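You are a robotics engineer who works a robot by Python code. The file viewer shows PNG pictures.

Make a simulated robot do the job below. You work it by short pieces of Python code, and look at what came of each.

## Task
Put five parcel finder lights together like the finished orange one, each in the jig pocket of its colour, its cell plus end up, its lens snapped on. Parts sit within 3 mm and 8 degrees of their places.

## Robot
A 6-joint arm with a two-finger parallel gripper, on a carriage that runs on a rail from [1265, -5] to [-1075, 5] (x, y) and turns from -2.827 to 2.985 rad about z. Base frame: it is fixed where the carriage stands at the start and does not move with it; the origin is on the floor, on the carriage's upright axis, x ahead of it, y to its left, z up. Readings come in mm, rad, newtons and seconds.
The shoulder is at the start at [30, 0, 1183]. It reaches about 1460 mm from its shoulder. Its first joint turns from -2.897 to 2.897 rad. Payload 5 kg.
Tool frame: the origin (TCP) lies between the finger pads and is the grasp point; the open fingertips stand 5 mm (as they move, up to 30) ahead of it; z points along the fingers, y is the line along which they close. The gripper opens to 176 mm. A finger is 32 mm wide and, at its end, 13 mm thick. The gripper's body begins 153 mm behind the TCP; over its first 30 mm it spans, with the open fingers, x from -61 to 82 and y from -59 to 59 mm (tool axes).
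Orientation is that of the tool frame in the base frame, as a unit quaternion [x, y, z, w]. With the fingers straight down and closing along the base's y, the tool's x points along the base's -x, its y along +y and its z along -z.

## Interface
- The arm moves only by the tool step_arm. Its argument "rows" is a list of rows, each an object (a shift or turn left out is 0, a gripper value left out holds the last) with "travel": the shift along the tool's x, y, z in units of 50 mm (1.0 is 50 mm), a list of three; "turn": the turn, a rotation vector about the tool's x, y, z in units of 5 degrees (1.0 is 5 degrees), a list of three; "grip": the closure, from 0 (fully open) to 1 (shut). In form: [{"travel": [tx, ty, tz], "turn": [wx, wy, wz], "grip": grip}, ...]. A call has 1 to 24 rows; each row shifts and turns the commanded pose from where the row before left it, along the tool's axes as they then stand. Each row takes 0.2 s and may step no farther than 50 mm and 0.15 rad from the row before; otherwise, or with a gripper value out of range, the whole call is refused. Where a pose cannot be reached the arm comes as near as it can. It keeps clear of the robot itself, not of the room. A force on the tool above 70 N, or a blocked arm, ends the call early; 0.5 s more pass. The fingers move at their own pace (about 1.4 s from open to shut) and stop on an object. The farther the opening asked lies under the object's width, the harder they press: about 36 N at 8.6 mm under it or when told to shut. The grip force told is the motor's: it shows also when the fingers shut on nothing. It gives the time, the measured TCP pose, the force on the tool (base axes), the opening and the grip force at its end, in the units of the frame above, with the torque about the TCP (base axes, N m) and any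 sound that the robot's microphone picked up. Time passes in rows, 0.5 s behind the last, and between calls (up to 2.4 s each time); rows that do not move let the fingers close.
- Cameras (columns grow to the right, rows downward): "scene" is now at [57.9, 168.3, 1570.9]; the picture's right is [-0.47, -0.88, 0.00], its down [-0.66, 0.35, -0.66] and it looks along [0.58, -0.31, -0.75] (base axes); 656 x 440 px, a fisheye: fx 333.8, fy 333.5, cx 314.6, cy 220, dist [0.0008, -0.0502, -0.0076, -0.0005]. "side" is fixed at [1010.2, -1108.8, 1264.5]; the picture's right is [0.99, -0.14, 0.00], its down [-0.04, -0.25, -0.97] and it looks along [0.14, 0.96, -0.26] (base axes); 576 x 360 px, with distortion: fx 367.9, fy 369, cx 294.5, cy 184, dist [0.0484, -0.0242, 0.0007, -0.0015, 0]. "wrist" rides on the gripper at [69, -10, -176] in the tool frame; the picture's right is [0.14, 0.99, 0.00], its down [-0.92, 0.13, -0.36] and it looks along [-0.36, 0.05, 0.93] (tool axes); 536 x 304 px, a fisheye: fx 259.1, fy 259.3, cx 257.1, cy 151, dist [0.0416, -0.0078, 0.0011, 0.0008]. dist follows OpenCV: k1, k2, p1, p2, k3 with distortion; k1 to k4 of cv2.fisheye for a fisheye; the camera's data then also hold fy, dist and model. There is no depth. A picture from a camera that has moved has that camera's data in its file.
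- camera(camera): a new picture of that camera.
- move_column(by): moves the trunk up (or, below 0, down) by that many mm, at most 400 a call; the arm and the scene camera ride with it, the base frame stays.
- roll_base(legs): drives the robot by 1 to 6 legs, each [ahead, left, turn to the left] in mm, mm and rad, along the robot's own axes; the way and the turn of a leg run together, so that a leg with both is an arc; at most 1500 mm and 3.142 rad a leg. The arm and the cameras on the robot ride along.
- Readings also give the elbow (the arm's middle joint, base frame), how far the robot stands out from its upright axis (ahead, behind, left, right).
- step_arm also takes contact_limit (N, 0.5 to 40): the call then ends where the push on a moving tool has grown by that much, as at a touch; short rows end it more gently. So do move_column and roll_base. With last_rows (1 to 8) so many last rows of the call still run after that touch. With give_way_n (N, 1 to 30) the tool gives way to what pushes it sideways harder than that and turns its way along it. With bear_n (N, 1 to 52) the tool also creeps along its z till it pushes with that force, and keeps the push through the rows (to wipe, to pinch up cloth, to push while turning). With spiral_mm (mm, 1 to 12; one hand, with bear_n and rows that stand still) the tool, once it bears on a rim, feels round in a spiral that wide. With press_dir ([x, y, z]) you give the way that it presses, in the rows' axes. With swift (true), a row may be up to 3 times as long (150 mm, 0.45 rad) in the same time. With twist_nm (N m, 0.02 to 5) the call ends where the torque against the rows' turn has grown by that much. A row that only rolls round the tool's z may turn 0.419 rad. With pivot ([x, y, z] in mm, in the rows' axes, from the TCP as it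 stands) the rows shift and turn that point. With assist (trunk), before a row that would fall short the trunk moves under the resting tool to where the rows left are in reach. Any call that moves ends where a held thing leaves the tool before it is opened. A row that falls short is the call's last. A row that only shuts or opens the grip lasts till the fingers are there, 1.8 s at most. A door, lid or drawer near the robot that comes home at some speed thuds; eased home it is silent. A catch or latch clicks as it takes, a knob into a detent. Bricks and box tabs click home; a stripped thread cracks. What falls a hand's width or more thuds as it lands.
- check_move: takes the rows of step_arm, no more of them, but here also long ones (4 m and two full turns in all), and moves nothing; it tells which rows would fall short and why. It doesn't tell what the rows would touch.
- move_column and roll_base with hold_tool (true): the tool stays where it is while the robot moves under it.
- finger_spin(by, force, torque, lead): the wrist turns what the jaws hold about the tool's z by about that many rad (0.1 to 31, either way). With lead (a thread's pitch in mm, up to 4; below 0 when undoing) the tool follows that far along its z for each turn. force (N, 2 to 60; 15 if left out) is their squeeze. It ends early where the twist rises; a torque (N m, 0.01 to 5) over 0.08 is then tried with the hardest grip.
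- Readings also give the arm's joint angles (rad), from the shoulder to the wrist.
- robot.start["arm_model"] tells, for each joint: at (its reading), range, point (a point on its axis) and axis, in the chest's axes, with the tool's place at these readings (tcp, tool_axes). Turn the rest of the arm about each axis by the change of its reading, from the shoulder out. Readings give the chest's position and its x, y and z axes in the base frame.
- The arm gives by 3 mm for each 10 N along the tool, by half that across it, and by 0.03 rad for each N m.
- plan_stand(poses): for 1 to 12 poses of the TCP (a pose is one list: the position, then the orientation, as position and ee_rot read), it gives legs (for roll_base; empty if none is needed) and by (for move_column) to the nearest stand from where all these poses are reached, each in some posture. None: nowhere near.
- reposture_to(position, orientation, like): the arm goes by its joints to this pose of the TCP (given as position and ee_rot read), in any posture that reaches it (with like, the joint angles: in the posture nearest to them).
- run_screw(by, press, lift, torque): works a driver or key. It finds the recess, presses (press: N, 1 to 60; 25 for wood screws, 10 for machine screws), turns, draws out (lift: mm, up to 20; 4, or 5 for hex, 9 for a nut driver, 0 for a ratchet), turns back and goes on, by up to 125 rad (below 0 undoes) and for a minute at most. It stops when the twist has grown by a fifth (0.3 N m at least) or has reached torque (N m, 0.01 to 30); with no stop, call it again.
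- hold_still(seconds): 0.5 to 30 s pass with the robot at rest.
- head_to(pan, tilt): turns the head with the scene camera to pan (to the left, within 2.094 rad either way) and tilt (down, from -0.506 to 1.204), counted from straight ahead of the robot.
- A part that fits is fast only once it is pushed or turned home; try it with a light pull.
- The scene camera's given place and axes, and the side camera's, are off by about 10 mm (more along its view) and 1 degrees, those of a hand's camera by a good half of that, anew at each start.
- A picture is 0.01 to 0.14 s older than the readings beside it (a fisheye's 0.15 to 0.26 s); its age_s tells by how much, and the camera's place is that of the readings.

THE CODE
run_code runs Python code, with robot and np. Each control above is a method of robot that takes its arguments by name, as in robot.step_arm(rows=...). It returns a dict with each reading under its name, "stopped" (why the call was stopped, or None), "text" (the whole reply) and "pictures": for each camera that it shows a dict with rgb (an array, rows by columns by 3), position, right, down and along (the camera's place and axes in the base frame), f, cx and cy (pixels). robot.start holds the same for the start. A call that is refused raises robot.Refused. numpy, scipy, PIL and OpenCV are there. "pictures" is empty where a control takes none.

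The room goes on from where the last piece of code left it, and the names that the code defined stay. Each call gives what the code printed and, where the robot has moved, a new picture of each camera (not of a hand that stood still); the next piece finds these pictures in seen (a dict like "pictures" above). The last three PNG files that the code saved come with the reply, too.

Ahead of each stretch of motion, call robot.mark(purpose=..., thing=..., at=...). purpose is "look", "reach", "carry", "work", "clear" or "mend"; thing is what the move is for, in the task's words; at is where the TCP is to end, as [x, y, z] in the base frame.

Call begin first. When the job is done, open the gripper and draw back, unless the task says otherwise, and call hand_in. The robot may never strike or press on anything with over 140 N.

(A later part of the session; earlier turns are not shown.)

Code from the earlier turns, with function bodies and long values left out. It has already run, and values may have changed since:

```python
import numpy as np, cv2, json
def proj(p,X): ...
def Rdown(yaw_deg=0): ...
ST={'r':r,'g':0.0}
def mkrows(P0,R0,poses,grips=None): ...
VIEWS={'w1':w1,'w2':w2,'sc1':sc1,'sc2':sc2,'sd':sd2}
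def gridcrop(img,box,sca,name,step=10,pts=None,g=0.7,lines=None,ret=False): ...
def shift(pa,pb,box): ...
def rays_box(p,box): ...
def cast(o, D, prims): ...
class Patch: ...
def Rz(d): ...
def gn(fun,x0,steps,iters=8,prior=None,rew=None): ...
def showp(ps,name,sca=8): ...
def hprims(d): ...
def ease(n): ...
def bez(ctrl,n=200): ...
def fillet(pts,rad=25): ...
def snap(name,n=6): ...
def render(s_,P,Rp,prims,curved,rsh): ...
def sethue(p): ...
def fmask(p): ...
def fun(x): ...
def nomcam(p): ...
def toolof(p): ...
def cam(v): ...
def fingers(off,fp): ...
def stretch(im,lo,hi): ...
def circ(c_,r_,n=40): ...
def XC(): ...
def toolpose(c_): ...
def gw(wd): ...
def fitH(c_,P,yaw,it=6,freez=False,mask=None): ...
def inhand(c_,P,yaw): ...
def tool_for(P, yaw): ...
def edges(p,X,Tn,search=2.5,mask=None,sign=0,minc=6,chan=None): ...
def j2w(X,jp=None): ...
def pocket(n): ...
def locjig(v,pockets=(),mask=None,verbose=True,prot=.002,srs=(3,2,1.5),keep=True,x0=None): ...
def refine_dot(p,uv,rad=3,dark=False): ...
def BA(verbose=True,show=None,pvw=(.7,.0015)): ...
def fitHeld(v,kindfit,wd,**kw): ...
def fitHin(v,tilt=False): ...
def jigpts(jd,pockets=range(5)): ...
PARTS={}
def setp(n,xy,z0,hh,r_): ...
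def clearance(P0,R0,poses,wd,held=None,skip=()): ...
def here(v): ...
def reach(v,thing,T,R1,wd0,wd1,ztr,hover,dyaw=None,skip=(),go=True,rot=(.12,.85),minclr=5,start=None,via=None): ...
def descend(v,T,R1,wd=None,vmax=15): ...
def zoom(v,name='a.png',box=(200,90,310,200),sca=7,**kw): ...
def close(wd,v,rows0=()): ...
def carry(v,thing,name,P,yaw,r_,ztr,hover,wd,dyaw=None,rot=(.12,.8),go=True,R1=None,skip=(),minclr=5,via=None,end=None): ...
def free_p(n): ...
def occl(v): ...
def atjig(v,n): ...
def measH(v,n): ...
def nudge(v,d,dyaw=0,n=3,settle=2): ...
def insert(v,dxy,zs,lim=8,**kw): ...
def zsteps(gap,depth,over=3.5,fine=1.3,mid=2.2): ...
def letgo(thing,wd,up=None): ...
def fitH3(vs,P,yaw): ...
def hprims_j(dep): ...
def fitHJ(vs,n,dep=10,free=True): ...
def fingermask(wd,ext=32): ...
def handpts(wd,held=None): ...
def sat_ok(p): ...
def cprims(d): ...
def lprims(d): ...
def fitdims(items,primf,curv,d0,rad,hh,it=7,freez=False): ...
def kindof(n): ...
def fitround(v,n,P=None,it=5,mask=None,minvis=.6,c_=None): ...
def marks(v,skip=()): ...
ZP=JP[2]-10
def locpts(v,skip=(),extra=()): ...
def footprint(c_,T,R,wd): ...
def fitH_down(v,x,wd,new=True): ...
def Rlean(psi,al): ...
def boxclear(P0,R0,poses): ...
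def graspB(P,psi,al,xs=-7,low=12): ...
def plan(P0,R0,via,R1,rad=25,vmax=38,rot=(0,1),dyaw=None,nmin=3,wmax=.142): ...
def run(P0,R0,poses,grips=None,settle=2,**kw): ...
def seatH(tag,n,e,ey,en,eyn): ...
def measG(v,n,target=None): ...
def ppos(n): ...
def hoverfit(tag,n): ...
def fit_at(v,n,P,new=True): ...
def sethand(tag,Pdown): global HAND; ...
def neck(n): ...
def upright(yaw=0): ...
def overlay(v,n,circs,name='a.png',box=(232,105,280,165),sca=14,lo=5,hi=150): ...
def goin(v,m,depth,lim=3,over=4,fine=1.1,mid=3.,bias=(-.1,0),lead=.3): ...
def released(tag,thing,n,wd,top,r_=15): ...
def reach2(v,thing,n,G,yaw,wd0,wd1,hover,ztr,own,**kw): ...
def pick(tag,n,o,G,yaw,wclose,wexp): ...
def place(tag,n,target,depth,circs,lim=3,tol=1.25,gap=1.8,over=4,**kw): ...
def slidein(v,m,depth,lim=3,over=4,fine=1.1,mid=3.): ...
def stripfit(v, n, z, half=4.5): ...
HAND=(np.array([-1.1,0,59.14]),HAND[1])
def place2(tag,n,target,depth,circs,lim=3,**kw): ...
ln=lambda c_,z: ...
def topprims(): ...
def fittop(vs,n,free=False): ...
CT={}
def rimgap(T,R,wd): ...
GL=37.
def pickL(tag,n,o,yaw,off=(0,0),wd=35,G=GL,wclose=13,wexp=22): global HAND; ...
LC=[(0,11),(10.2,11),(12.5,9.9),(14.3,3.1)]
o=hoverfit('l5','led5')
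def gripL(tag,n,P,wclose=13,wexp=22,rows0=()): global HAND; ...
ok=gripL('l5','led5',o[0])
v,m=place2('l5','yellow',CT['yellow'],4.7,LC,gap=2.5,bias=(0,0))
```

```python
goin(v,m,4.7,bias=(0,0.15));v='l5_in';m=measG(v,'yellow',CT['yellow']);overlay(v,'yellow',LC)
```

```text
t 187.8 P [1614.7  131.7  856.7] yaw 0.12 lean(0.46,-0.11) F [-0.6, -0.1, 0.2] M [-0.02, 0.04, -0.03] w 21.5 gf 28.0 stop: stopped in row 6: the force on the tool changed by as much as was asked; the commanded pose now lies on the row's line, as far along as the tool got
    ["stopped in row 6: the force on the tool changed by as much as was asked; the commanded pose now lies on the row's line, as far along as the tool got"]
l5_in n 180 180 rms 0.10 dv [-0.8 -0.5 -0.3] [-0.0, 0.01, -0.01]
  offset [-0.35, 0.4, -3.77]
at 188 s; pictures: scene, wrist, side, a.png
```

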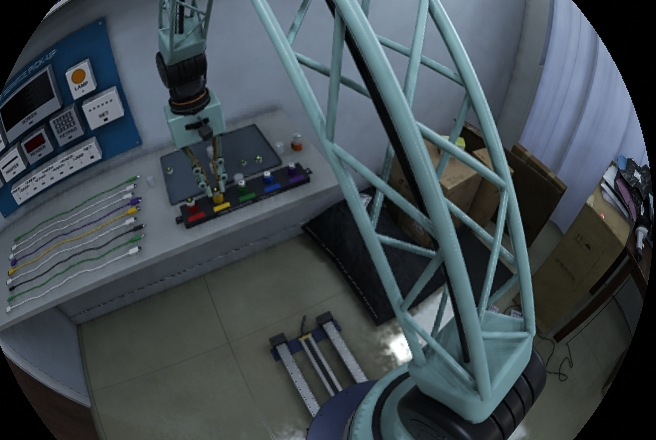

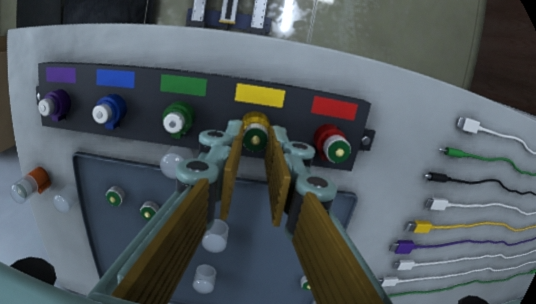

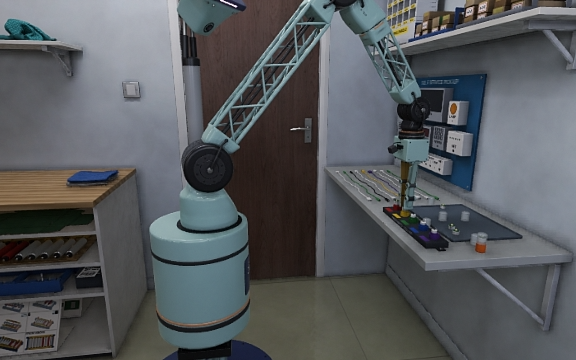

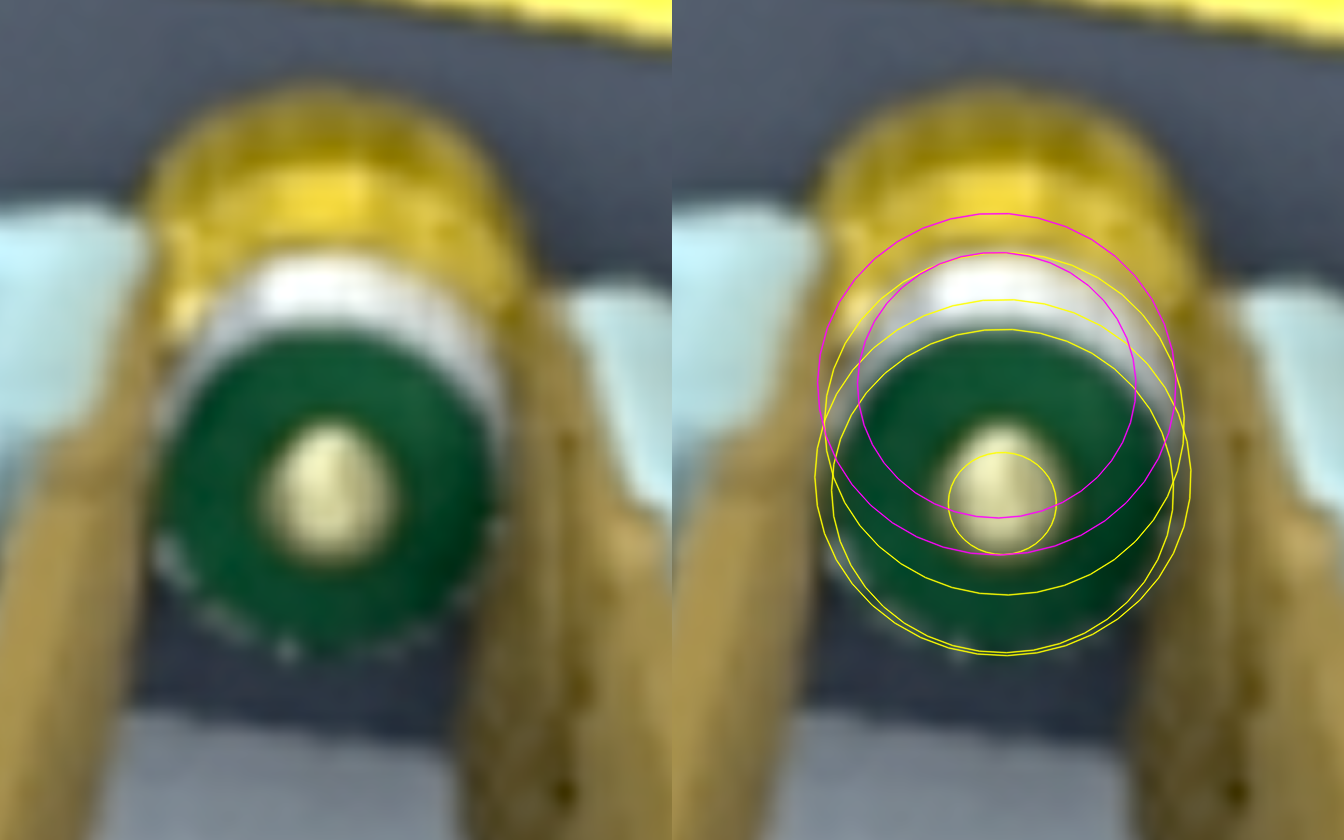

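```python
released('l5',"LED module on the yellow light",'yellow',35,ZP+51)
zoom('l5_rel','a.png',box=(220,100,360,175),sca=8)
print({k:v for k,v in ST['r'].items() if k not in('pictures','text')})
print([j['range'] for j in robot.start['arm_model']['joints']] if 'joints' in robot.start['arm_model'] else robot.start['arm_model'])
for yaw in(90,-90):
    ps_=reach('l5_rel',"",ppos('led4')+[0,-5,GL],Rdown(yaw),35,35,884,26,skip=('j_yellow',),go=False)
    print(robot.check_move(rows=mkrows(*here('l5_rel'),ps_))['text'])
```

```text
t 188.8 P [1614.7  131.7  856.7] yaw 0.12 lean(0.46,-0.11) F [0.2, -0.6, -0.2] M [0.0, 0.0, 0.03] w 35.7 gf 0.2 stop: None
    ['mean force: [0.1, 0.24, 0.2]']
l5_rel n 180 180 rms 0.10 dv [-0.8 -0.4 -0.3] [-0.0, 0.0, -0.01]
{'stopped': None, 'time': 188.8, 'position': [1614.7, 131.7, 856.7], 'ee_rot': [-0.001, 1.0, -0.001, 0.004], 'wrist_force': [0.2, -0.6, -0.2], 'mean force': [0.1, 0.24, 0.2], 'moment': [0.0, 0.0, 0.03], 'grip_width': 35.7, 'grip_force': 0.2, 'joint angles': [-0.194, 0.606, 0.0, 1.915, -0.002, 0.613, 0.187], 'elbow': [1307.3, 70.4, 1546.4], "joints allow a turn about the tool's z of": [2.793, -3.142], 'trunk travel left (down, up)': [-5.0, 345.0], 'robot x, y, heading': [876.7, -4.4, -0.004], 'stands out': [798.0, 2183.0, 348.0, 247.0], 'chest position': [877.8, -5.1, 1039.6], 'chest axes': [[1.0, -0.005, 0.0], [0.005, 1.0, 0.0], [0.0, 0.0, 1.0]], 'head pan, tilt': [-0.492, 0.845]}
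{'at': [0.51278, 0.58102, 0.0, 1.86454, -0.00017, 0.69586, -0.51278], 'range': [[-2.86234, 2.86234], [-1.46608, 2.05949], [0.0, 0.0], [0.03491, 2.56563], [-2.86234, 2.86234], [-2.00713, 2.00713], [-3.00197, 3.00197]], 'point': [[30.0, 0.0, -178.0], [30.0, 0.0, 0.0], [123.2, -52.5, 162.9], [373.5, -193.4, 518.3], [487.7, -257.7, 431.6], [666.4, -358.3, 186.1], [666.4, -358.3, 116.1]], 'axis': [[0.0, 0.0, -1.0], [0.4906, 0.8714, 0.0], [0.0, 0.0, 0.0], [0.4906, 0.8714, 0.0], [0.5586, -0.3145, -0.7675], [0.4905, 0.8714, -0.0001], [0.0, -0.0001, -1.0]], 'slides': [False, False, False, False, False, False, False], 'tcp': [666.4, -358.3, -146.9], 'tool_axes': [[-1.0, -0.0001, 0.0], [-0.0001, 1.0, -0.0001], [0.0, -0.0001, -1.0]]}
  clearance [('led4', np.float64(17.4)), ('j_red', np.float64(19.8)), ('j_green', np.float64(27.7)), ('lens5', np.float64(40.6))]
  rows 15
every row is in reach
  clearance [('led4', np.float64(17.4)), ('j_red', np.float64(19.8)), ('j_green', np.float64(27.7)), ('lens5', np.float64(40.6))]
  rows 15
every row is in reach
at 189 s; pictures: scene, wrist, side, a.png
```

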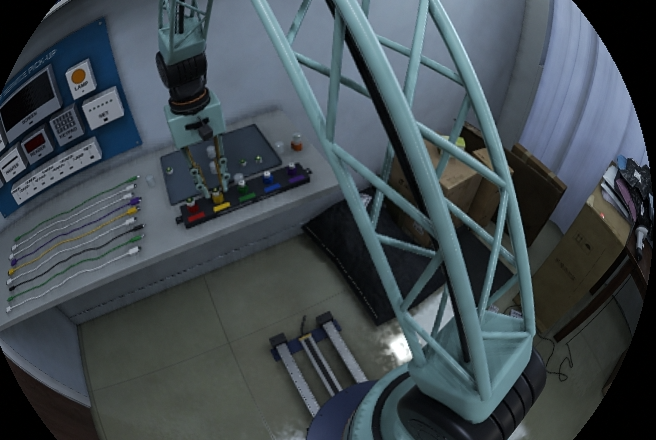

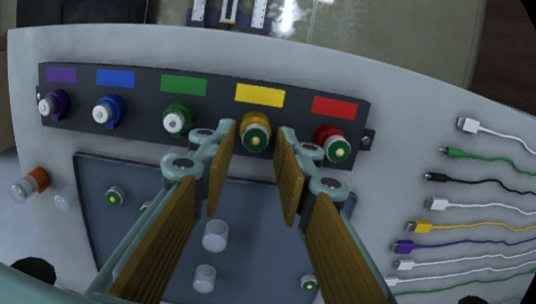

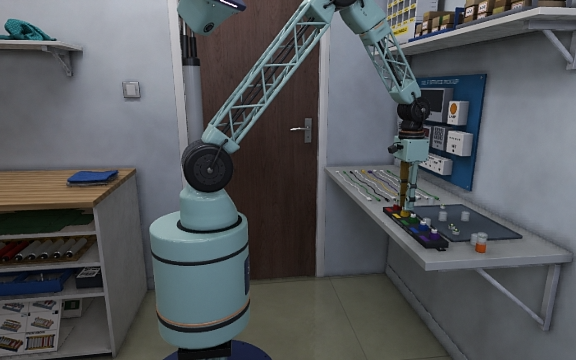

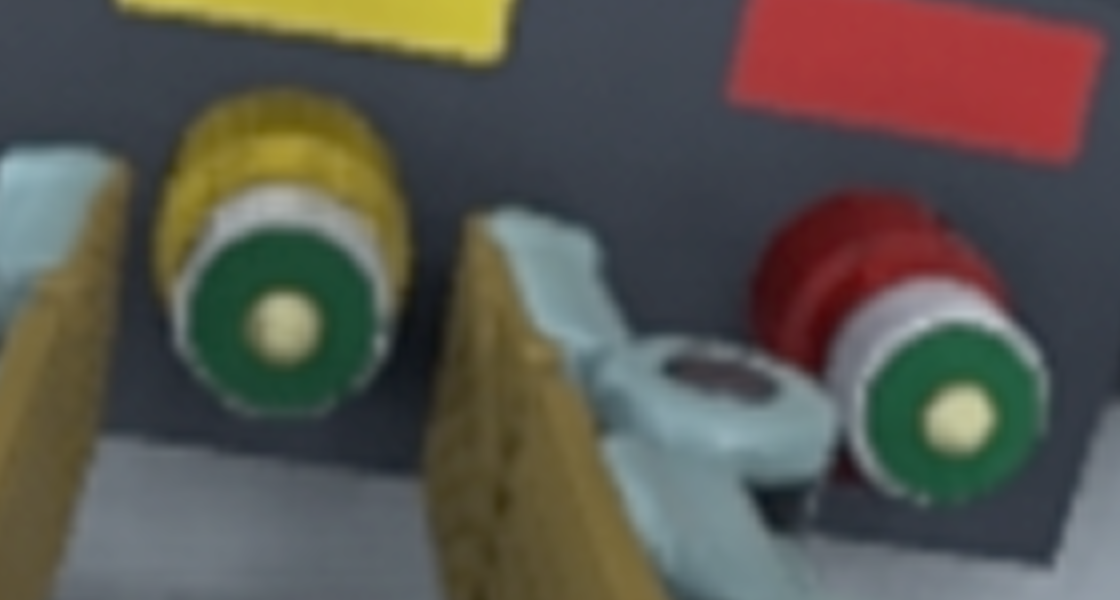

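```python
def selfclr(v,ps_,n,wd,r_=11.5,top=None):
    keep=dict(PARTS['j_'+n]);PARTS['j_'+n]['r']=r_
    if top: PARTS['j_'+n]['top']=top
    c=clearance(*here(v),ps_,wd,skip=tuple(k for k in PARTS if k!='j_'+n));PARTS['j_'+n]=keep;return c
T=ppos('led4')+[0,-5,GL]
ps_=reach('l5_rel',"",T,Rdown(90),35,35,886,26,skip=('j_yellow',),go=False)
assert selfclr('l5_rel',ps_,'yellow',35)>3
r=reach('l5_rel',"LED module for the green light",T,Rdown(90),35,35,886,26,skip=('j_yellow',))
o=hoverfit('l4','led4')
```

```text
clearance [('led4', np.float64(17.4)), ('j_red', np.float64(19.8)), ('j_green', np.float64(27.7)), ('lens5', np.float64(40.6))]
  rows 15
  clearance [('j_yellow', np.float64(5.4)), ('wall', np.float64(97.0))]
  clearance [('led4', np.float64(17.4)), ('j_red', np.float64(19.8)), ('j_green', np.float64(27.7)), ('lens5', np.float64(40.6))]
  rows 15
t 192.4 P [1831.6  235.   845.6] yaw 90.08 lean(0.08,0.24) F [-0.5, 0.0, 0.4] M [0.02, -0.04, 0.0] w 35.7 gf 0.0 stop: None
    ['mean force: [0.47, 0.02, -0.58]']
  err vs aim [2.6 0.5 1.6] [0.24, -0.08, 0.08]
  loc l4_hover [] res [] tool [1831.4  234.6  845.5]
   led4 [1828.8  241.5  781. ] moved [-0.2  2. ] rms 3.9 tool [1831.4  234.6  845.5]
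at 192 s; pictures: scene, wrist, side, a.png
```

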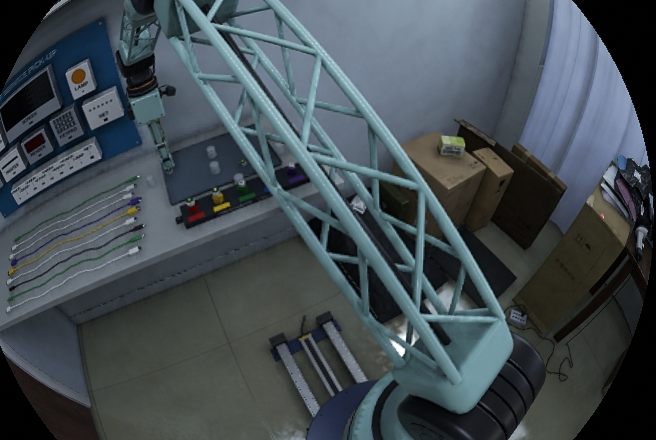

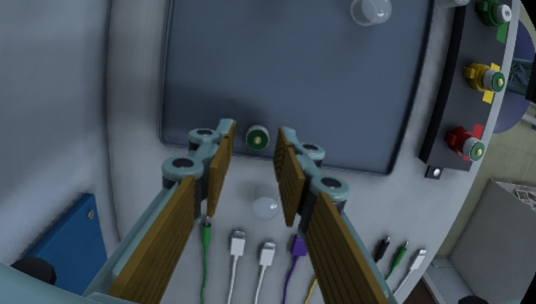

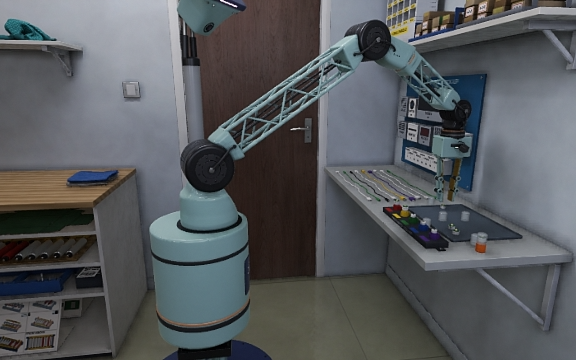

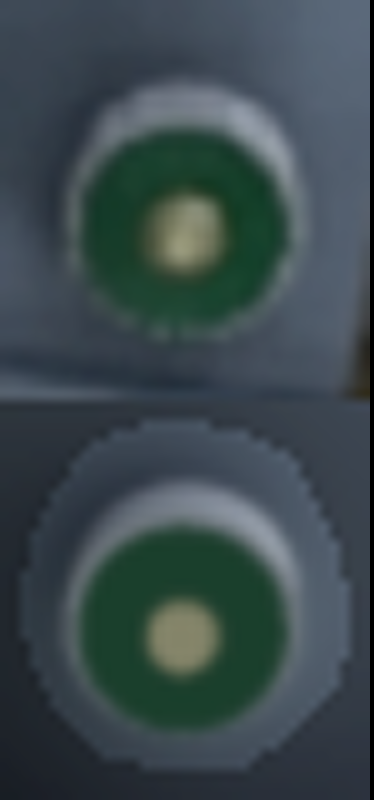

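```python
c_=cam('l4_hover')
ln=[proj(c_,np.c_[np.linspace(1690,1915,30),np.full(30,y),np.full(30,786.5)]) for y in (260,)]
gridcrop(VIEWS['l4_hover']['rgb'],(150,100,410,200),5,'a.png',lines=ln)
```

```text
at 192 s; pictures: a.png
```

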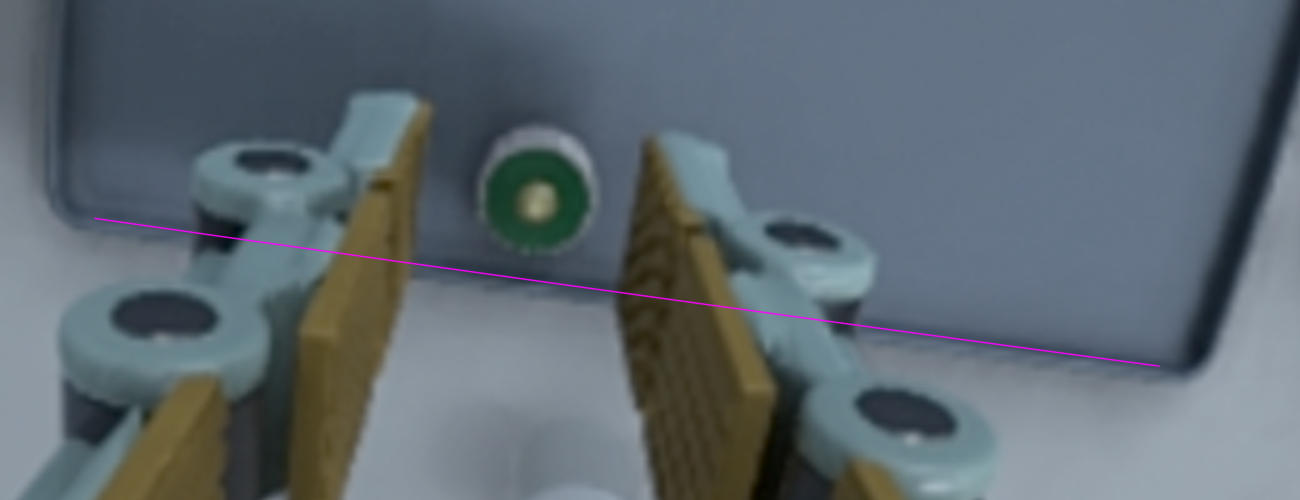

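```python
def pickL(tag,n,o,yaw,off=(0,0),wd=35,G=GL,wclose=13,wexp=22):
    T=o[0]+[off[0],off[1],G];R1=Rdown(yaw);P0,R0=here(tag+'_hover');dz=P0[2]-T[2];print('  rim gap %.1f'%rimgap(T,R1,wd))
    ps_=plan(P0,R0,[T+[0,0,dz*.6],T],R1,rad=dz*.35,vmax=5.2,rot=(0,.5));clearance(P0,R0,ps_,wd,skip=(n,))
    run(P0,R0,ps_,None,settle=1,contact_limit=5)
    o2,ih=fit_at(tag+'_down',n,o[0]);want=R1.T@(o[0]-T);err=ih[0]-want;showp([o2[3]],'a.png')
    if not(o2[2]<12 and abs(err[:2]).max()<4 and abs(ih[0][0])<8 and abs(ST['r']['wrist_force'][2])<2.5 and abs(err[2])<3.5): print('CHECK');return False
    rows0=[]
    if err[2]>1.2 or err[2]<-2.4 or abs(err[1])>2:
        P0,R0=here(tag+'_down');d=R0@[0,err[1]*.8,err[2]*.7];rows0=mkrows(P0,R0,[(P0+d,R0)],[gw(wd-5)])+[{'travel':[0,0,0]}]
    return gripL(tag,n,o2[0],wclose,wexp,rows0) if not rows0 else gripL2(tag,n,o2,wclose,wexp,rows0)
def gripL2(tag,n,o2,wclose,wexp,rows0):
    global HAND
    close(wclose,tag+'_grip',rows0);locpts(tag+'_grip',skip=(n,));sethand(tag,o2[0]);xs=stripfit(tag+'_grip',n,HAND[0][2],6)
    HAND=(np.array([.7*xs+.3*HAND[0][0],0,HAND[0][2]]),HAND[1]);return abs(ST['r']['grip_width']-wexp)<2
ok=pickL('l4','led4',o,90,(0,-4.5));print(ok,HAND[0])
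if ok:
    r=carry('l4_grip',"LED module onto the green light's cell",'led4',CT['green'],0,11,886,9,22,R1=upright(),end=4.5,skip=('j_green',))
    m=measG('l4_pk','green',CT['green']);overlay('l4_pk','green',LC,'b.png')
```

```text
rim gap 4.8
  clearance [('lens5', np.float64(34.5)), ('wall', np.float64(94.9)), ('lens3', np.float64(103.7)), ('lens4', np.float64(110.8))]
t 194.3 P [1827.5  236.5  816.4] yaw 90.00 lean(-0.24,-0.08) F [0.2, 0.3, -0.6] M [0.01, -0.03, -0.07] w 35.7 gf 0.1 stop: None
  err vs aim [-1.3 -0.5 -1.6] [-0.08, 0.24, 0.0]
  loc l4_down [] res [] tool [1827.4  236.6  816.8]
   l4_down [1829.5  240.3  781. ] rms 5.2 in tool [-3.76, -2.19, 35.81]
t 195.3 P [1827.8  237.1  818.2] yaw 90.00 lean(-0.24,-0.08) F [0.5, 0.6, 0.3] M [0.0, -0.03, 0.01] w 21.9 gf 28.4 stop: None
    ['mean force: [0.11, -0.27, 0.04]']
  loc l4_grip [] res [] tool [1828.3  236.3  817.3]
  HAND [-3.93, 0.0, 36.25]
  strip x -4.71 rms 3.1 (HAND -3.93)
True [-4.5  0.  36.3]
  clearance [('j_yellow', np.float64(18.6)), ('lens2', np.float64(34.3)), ('lens5', np.float64(34.9)), ('j_blue', np.float64(35.8))]
  rows 16
t 199.2 P [1604.6   62.2  871.4] yaw -0.00 lean(-0.11,-0.11) F [0.3, -0.7, -0.5] M [0.0, -0.01, 0.01] w 21.9 gf 28.1 stop: None
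    ['mean force: [0.15, 0.19, -0.33]']
  err vs aim [-0.9  3.3  1.8] [-0.11, 0.13, -0.0]
l4_pk n 180 180 rms 0.11 dv [ 0.2 -0.8 -0.2] [0.0, -0.13, 0.03]
  offset [-1.07, 2.34, 10.48]
at 199 s; pictures: scene, wrist, side, a.png, b.png
```

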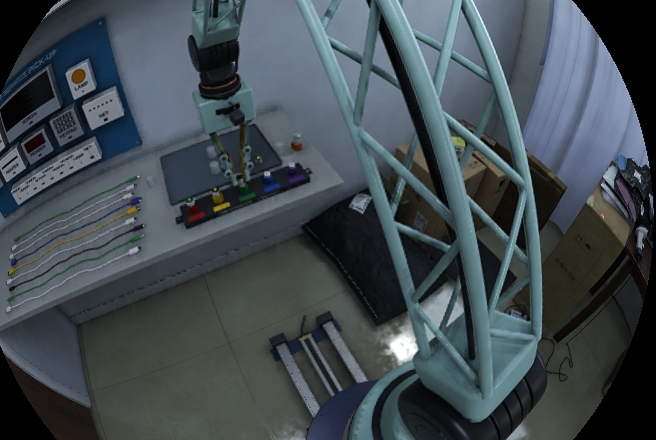

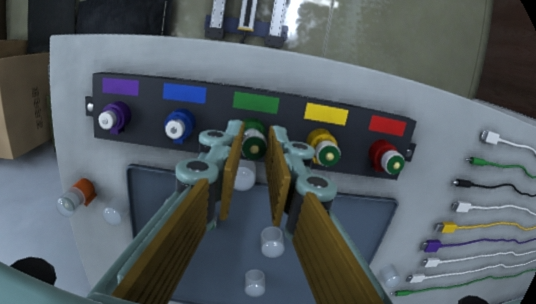

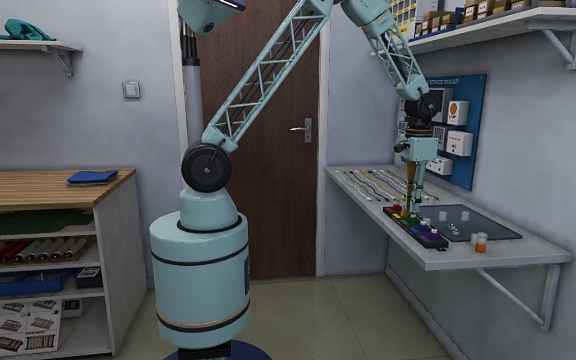

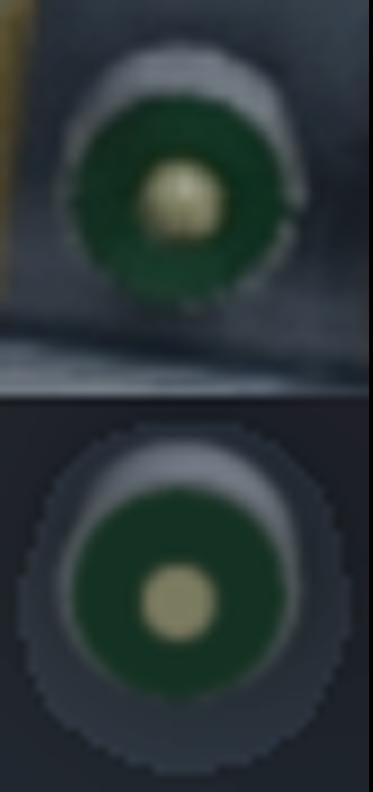

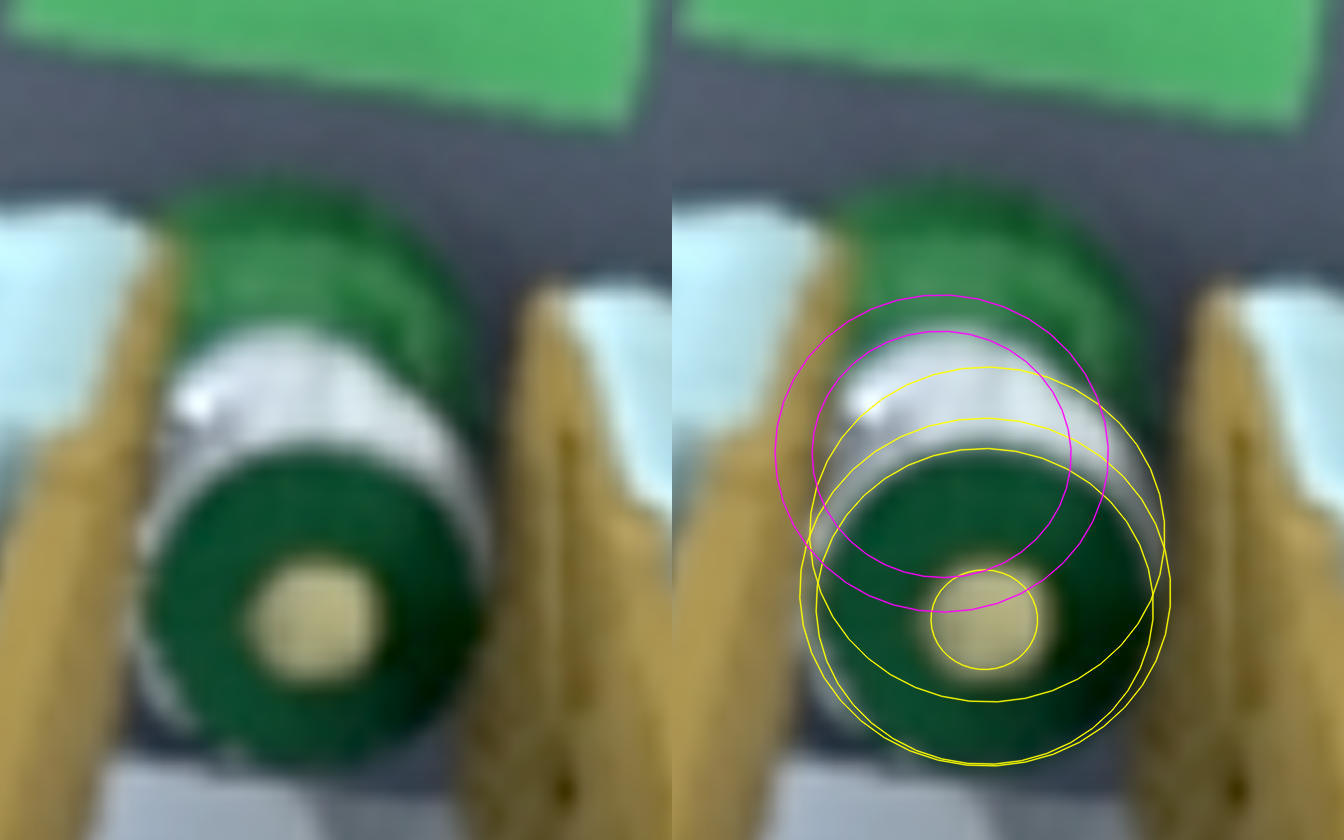

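```python
HAND=(np.array([-4.7,0,HAND[0][2]]),HAND[1])
v,m=place2('l4','green',CT['green'],4.5,LC,gap=2.5,bias=(0,0),tol=1.7)
```

```text
l4_pk n 180 180 rms 0.12 dv [ 0.2 -0.8 -0.2] [0.0, -0.13, 0.03]
  offset [-0.84, 2.33, 10.47]
t 200.3 P [1606.3   58.3  861.7] yaw -0.00 lean(-0.11,-0.11) F [0.1, -0.1, 0.0] M [-0.02, 0.02, 0.02] w 21.9 gf 27.8 stop: None
    ['mean force: [0.51, -0.19, -0.8]']
l4_pk2 n 180 180 rms 0.11 dv [0.4 0.9 0.1] [-0.0, 0.01, -0.04]
  offset [0.56, -0.28, 1.81]
t 202.0 P [1604.3   58.6  860.5] yaw -0.00 lean(-0.11,-0.11) F [-0.8, -0.5, -0.2] M [-0.02, -0.03, -0.01] w 21.9 gf 28.4 stop: stopped in row 6: the force on the tool changed by as much as was asked; the commanded pose now lies on the row's line, as far along as the tool got
    ["stopped in row 6: the force on the tool changed by as much as was asked; the commanded pose now lies on the row's line, as far along as the tool got"]
l4_in n 180 180 rms 0.11 dv [-0.2 -0.2 -0.3] [0.0, -0.01, -0.09]
  offset [-0.6, -0.93, -0.51]
t 204.2 P [1607.1   58.8  856.6] yaw -0.00 lean(-0.11,-0.11) F [-0.2, 0.1, 0.8] M [-0.03, -0.01, -0.03] w 21.9 gf 28.5 stop: stopped in row 9: the force on the tool changed by as much as was asked; the commanded pose now lies on the row's line, as far along as the tool got
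    ["stopped in row 9: the force on the tool changed by as much as was asked; the commanded pose now lies on the row's line, as far along as the tool got"]
l4_in2 n 180 180 rms 0.11 dv [-0.4  1.1  0. ] [-0.0, 0.0, -0.01]
  offset [0.23, -0.36, -4.67]
at 204 s; pictures: scene, wrist, side, b.png, a.png
```

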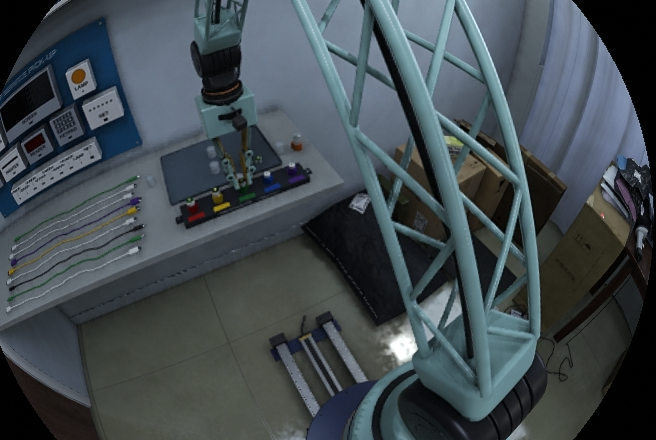

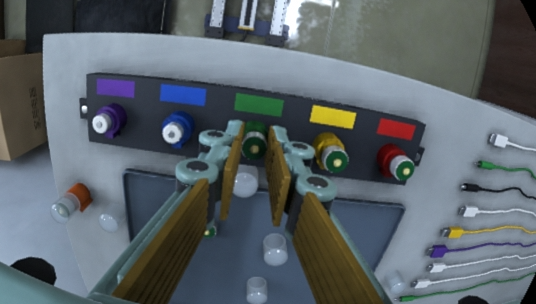

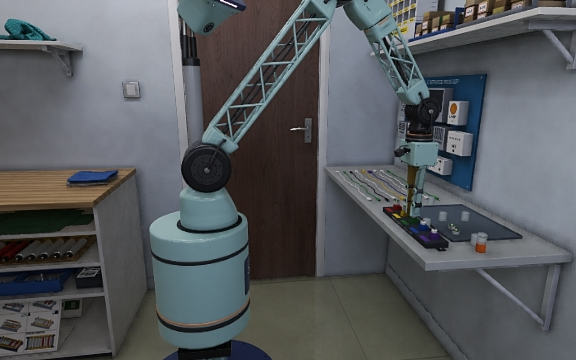

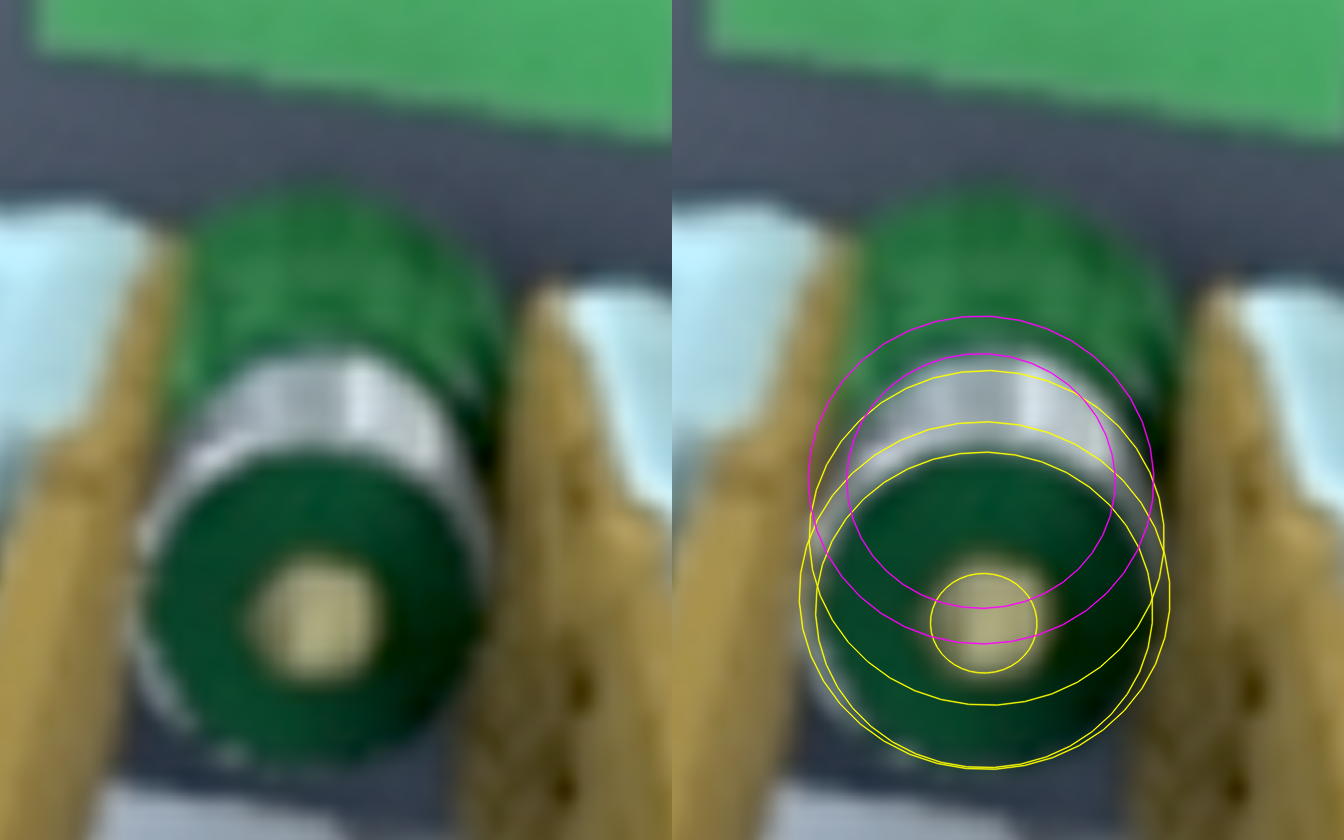

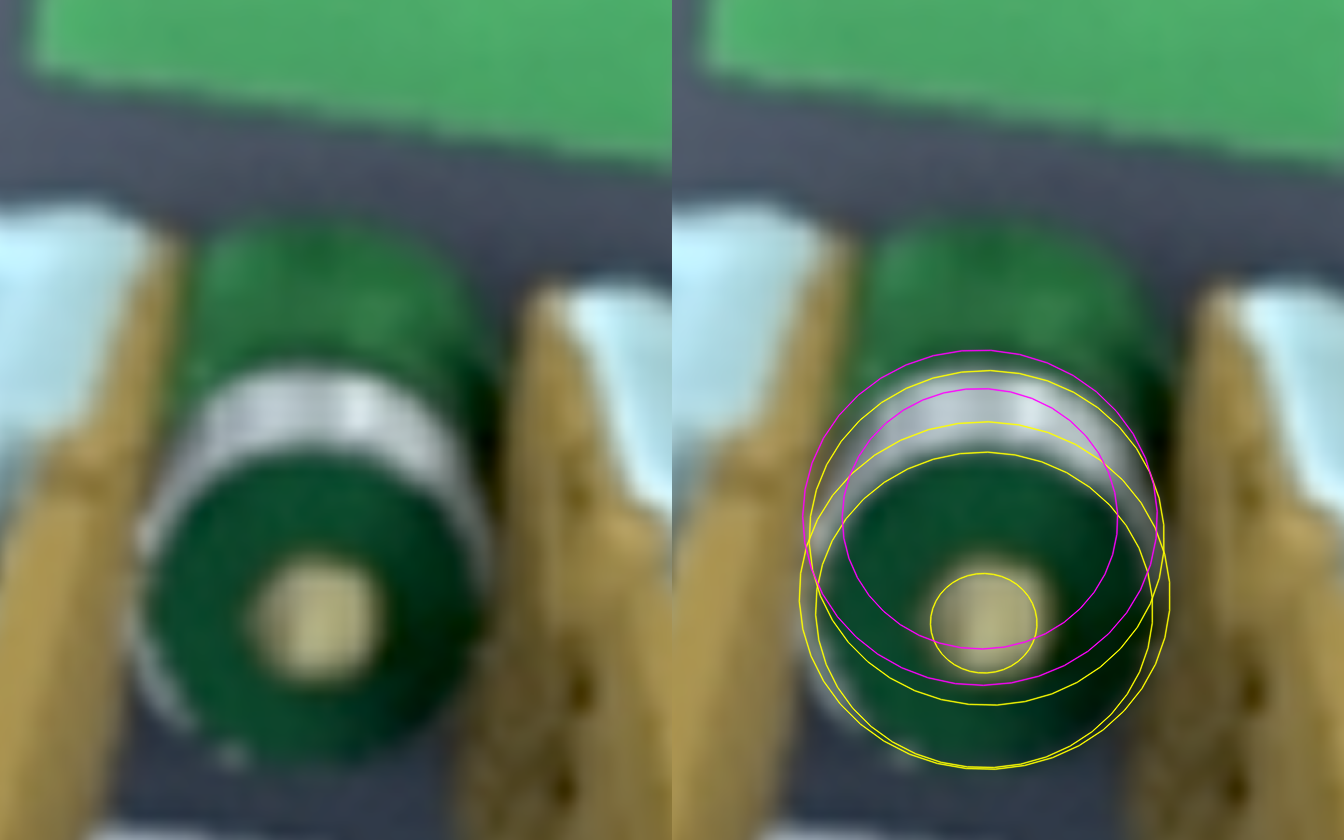

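```python
released('l4',"LED module on the green light",'green',35,ZP+51)
zoom('l4_rel','b.png',box=(220,110,360,185),sca=8)
T=ppos('led2')+[0,0,GL]
ps_=reach('l4_rel',"",T,Rdown(45),35,35,886,26,skip=('j_green',),go=False)
assert selfclr('l4_rel',ps_,'green',35)>3
r=reach('l4_rel',"LED module for the blue light",T,Rdown(45),35,35,886,26,skip=('j_green',))
o=hoverfit('l2','led2')
```

```text
t 205.0 P [1607.1   58.8  856.6] yaw -0.00 lean(-0.11,-0.11) F [0.2, 1.0, -0.1] M [-0.02, 0.03, -0.02] w 35.6 gf 0.0 stop: None
    ['mean force: [0.06, 0.12, 0.48]']
l4_rel n 180 180 rms 0.11 dv [-0.4  1.1  0. ] [-0.0, 0.0, -0.02]
  clearance [('led2', np.float64(17.3)), ('j_yellow', np.float64(19.7)), ('led1', np.float64(21.3)), ('j_blue', np.float64(27.2))]
  rows 9
  clearance [('j_green', np.float64(5.7)), ('wall', np.float64(164.0))]
  clearance [('led2', np.float64(17.3)), ('j_yellow', np.float64(19.7)), ('led1', np.float64(21.3)), ('j_blue', np.float64(27.2))]
  rows 9
t 207.5 P [1738.2   18.6  841.5] yaw 44.92 lean(0.17,0.19) F [0.1, 0.4, 0.0] M [0.02, -0.03, 0.01] w 35.6 gf 0.2 stop: None
    ['mean force: [0.28, -0.01, -0.48]']
  err vs aim [ 2.1 -0.7 -2.5] [0.19, -0.17, -0.08]
  loc l2_hover ['led1'] res [-0.1, -0.1] tool [1738.    17.7  841.5]
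   led2 [1736.1   19.2  781. ] moved [ 0.  -0.1] rms 5.3 tool [1738.    17.7  841.5]
at 208 s; pictures: scene, wrist, side, b.png, a.png
```

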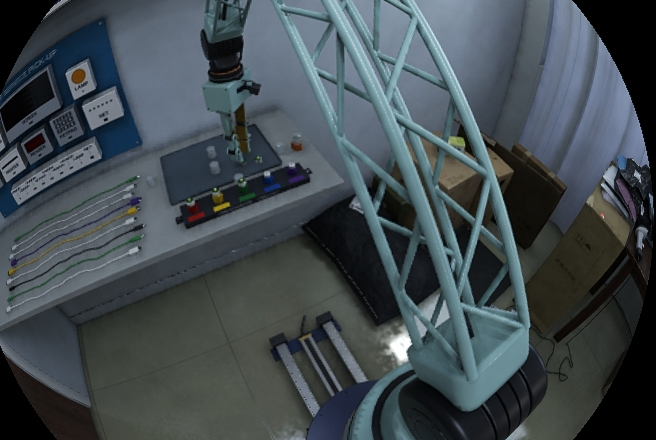

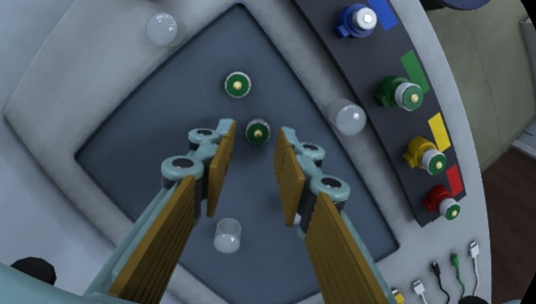

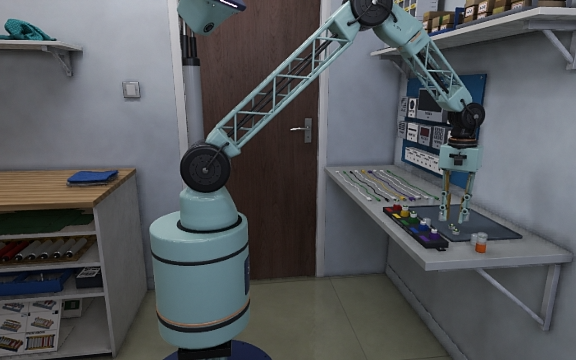

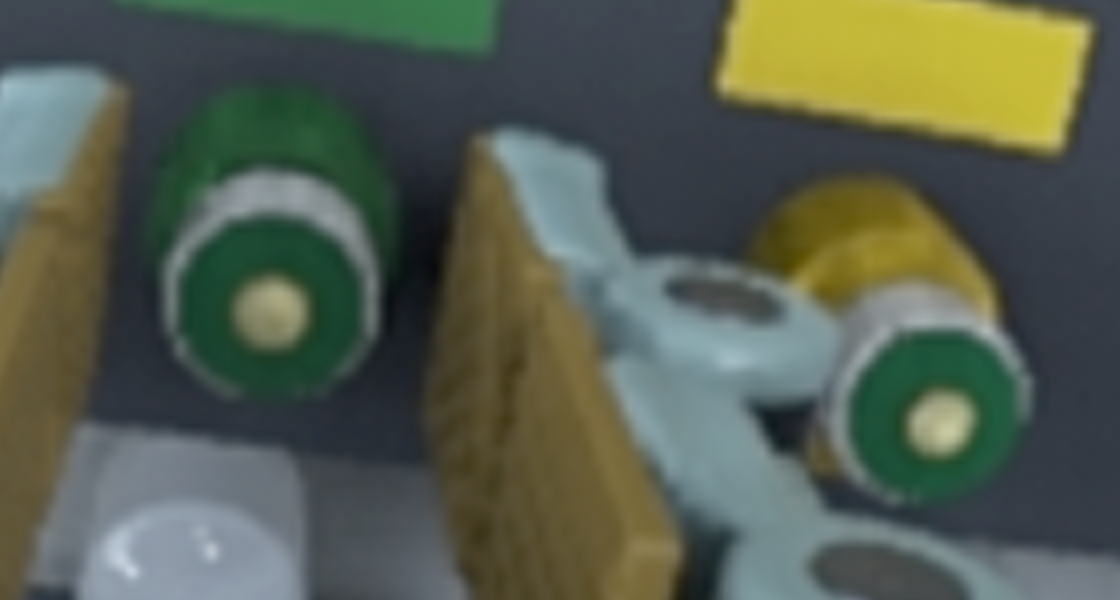

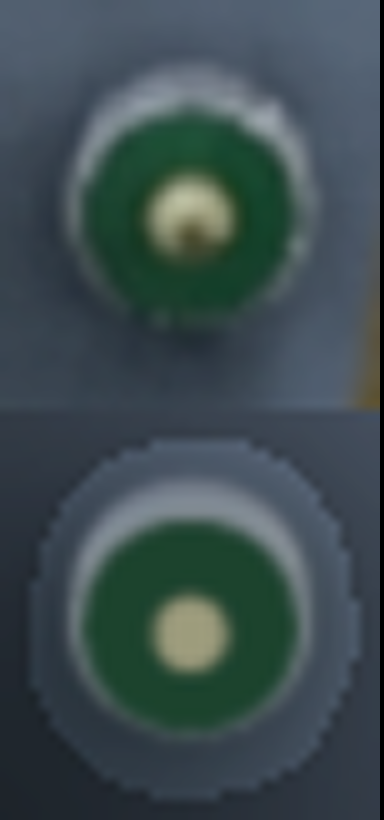

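```python
ok=pickL('l2','led2',o,45);print(ok,HAND[0])
if ok:
    r=carry('l2_grip',"LED module onto the blue light's cell",'led2',CT['blue'],0,11,886,9,22,R1=upright(),end=4.5,skip=('j_blue',))
    m=measG('l2_pk','blue',CT['blue']);overlay('l2_pk','blue',LC,'b.png')
```

```text
rim gap 22.5
  clearance [('led1', np.float64(14.0)), ('lens2', np.float64(20.7)), ('lens3', np.float64(34.4)), ('lens1', np.float64(63.4))]
t 209.1 P [1734.8   21.2  821.3] yaw 44.77 lean(-0.06,-0.15) F [0.0, 0.0, 0.1] M [0.02, -0.04, 0.01] w 35.6 gf 0.0 stop: None
  err vs aim [-1.3  2.   3.3] [-0.15, 0.06, -0.23]
  loc l2_down ['led1'] res [-0.1, -0.1] tool [1734.3   19.6  820.3]
   l2_down [1736.2   19.3  781. ] rms 5.2 in tool [-1.25, -1.5, 39.32]
t 210.3 P [1735.7   19.9  819.3] yaw 44.77 lean(-0.06,-0.15) F [0.1, -0.3, 0.6] M [0.01, 0.05, 0.01] w 21.3 gf 28.4 stop: None
    ['mean force: [0.25, 0.06, 0.08]']
  loc l2_grip ['led1'] res [-0.1, -0.0] tool [1735.1   18.7  819.6]
  HAND [-1.37, 0.0, 38.6]
  strip x -1.48 rms 5.1 (HAND -1.37)
True [-1.4  0.  38.6]
  clearance [('led1', np.float64(12.7)), ('lens2', np.float64(26.6)), ('j_green', np.float64(31.7)), ('j_purple', np.float64(35.8))]
  rows 9
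t 212.8 P [1610.5  -14.3  871.6] yaw 0.69 lean(-0.23,0.23) F [-0.6, 0.1, -0.7] M [0.02, -0.03, 0.02] w 21.3 gf 28.6 stop: None
    ['mean force: [-0.06, -0.13, -0.17]']
  err vs aim [ 1.6 -0.4 -0.4] [0.23, -0.03, 0.69]
l2_pk n 180 180 rms 0.12 dv [ 0.1 -0.2  0. ] [-0.0, -0.0, 0.03]
  offset [0.85, -0.41, 8.53]
at 213 s; pictures: scene, wrist, side, a.png, b.png
```

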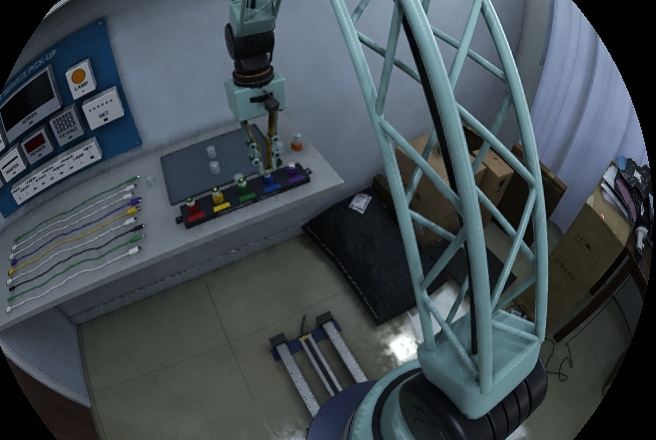

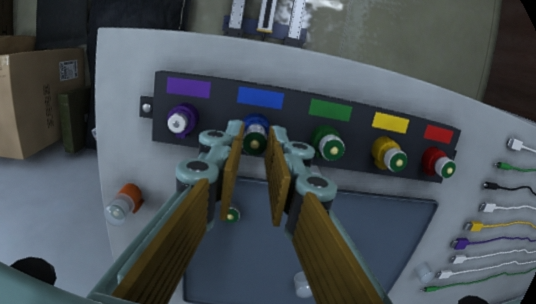

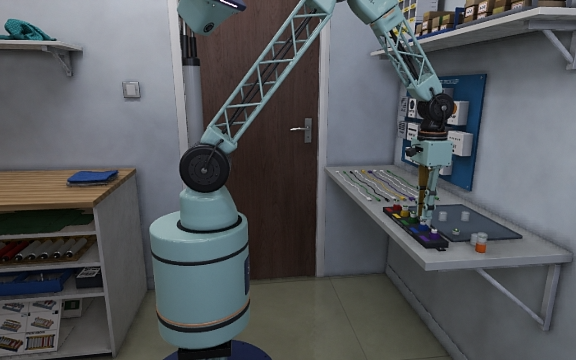

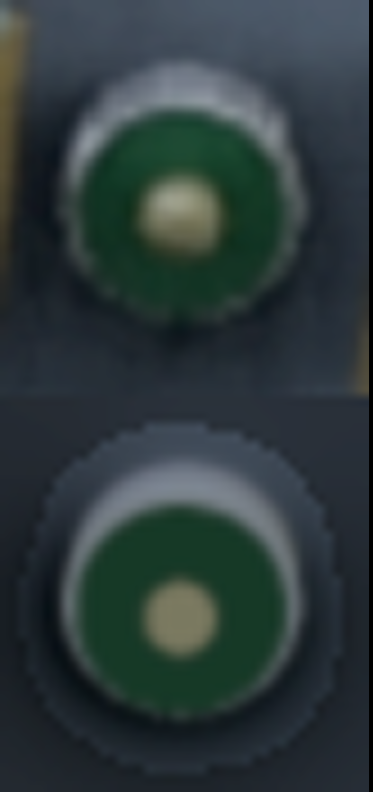

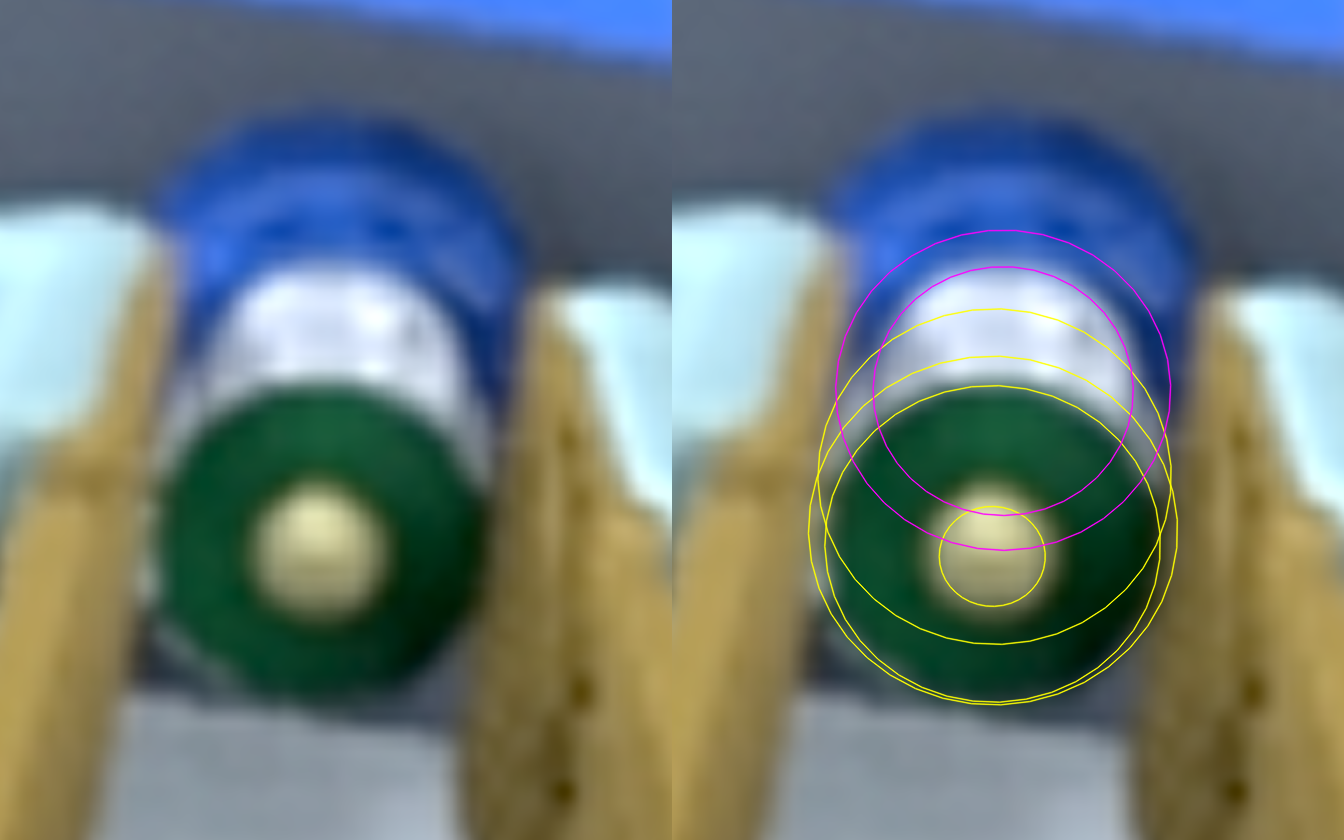

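```python
v,m=place2('l2','blue',CT['blue'],4.5,LC,gap=2.5,bias=(0,0),tol=1.7)
```

```text
l2_pk n 180 180 rms 0.12 dv [ 0.1 -0.2  0. ] [-0.0, 0.0, 0.03]
  offset [0.85, -0.41, 8.52]
t 213.9 P [1608.6  -14.8  864.8] yaw 0.69 lean(-0.23,0.34) F [-0.3, -0.6, 0.6] M [0.01, -0.02, 0.01] w 21.3 gf 27.3 stop: None
    ['mean force: [0.18, 0.13, 0.3]']
l2_pk2 n 180 180 rms 0.12 dv [-0.2  0.  -0.5] [0.01, -0.04, -0.02]
  offset [-0.16, -0.05, 2.8]
t 216.2 P [1610.3  -13.8  857.7] yaw 0.69 lean(-0.23,0.34) F [-0.2, -0.1, -0.2] M [0.0, 0.02, -0.04] w 21.3 gf 27.9 stop: stopped in row 9: the force on the tool changed by as much as was asked; the commanded pose now lies on the row's line, as far along as the tool got
    ["stopped in row 9: the force on the tool changed by as much as was asked; the commanded pose now lies on the row's line, as far along as the tool got"]
l2_in n 180 180 rms 0.11 dv [-0.1  0.5 -0.2] [-0.0, -0.01, 0.02]
  offset [0.58, -0.16, -4.89]
at 216 s; pictures: scene, wrist, side, b.png, a.png
```

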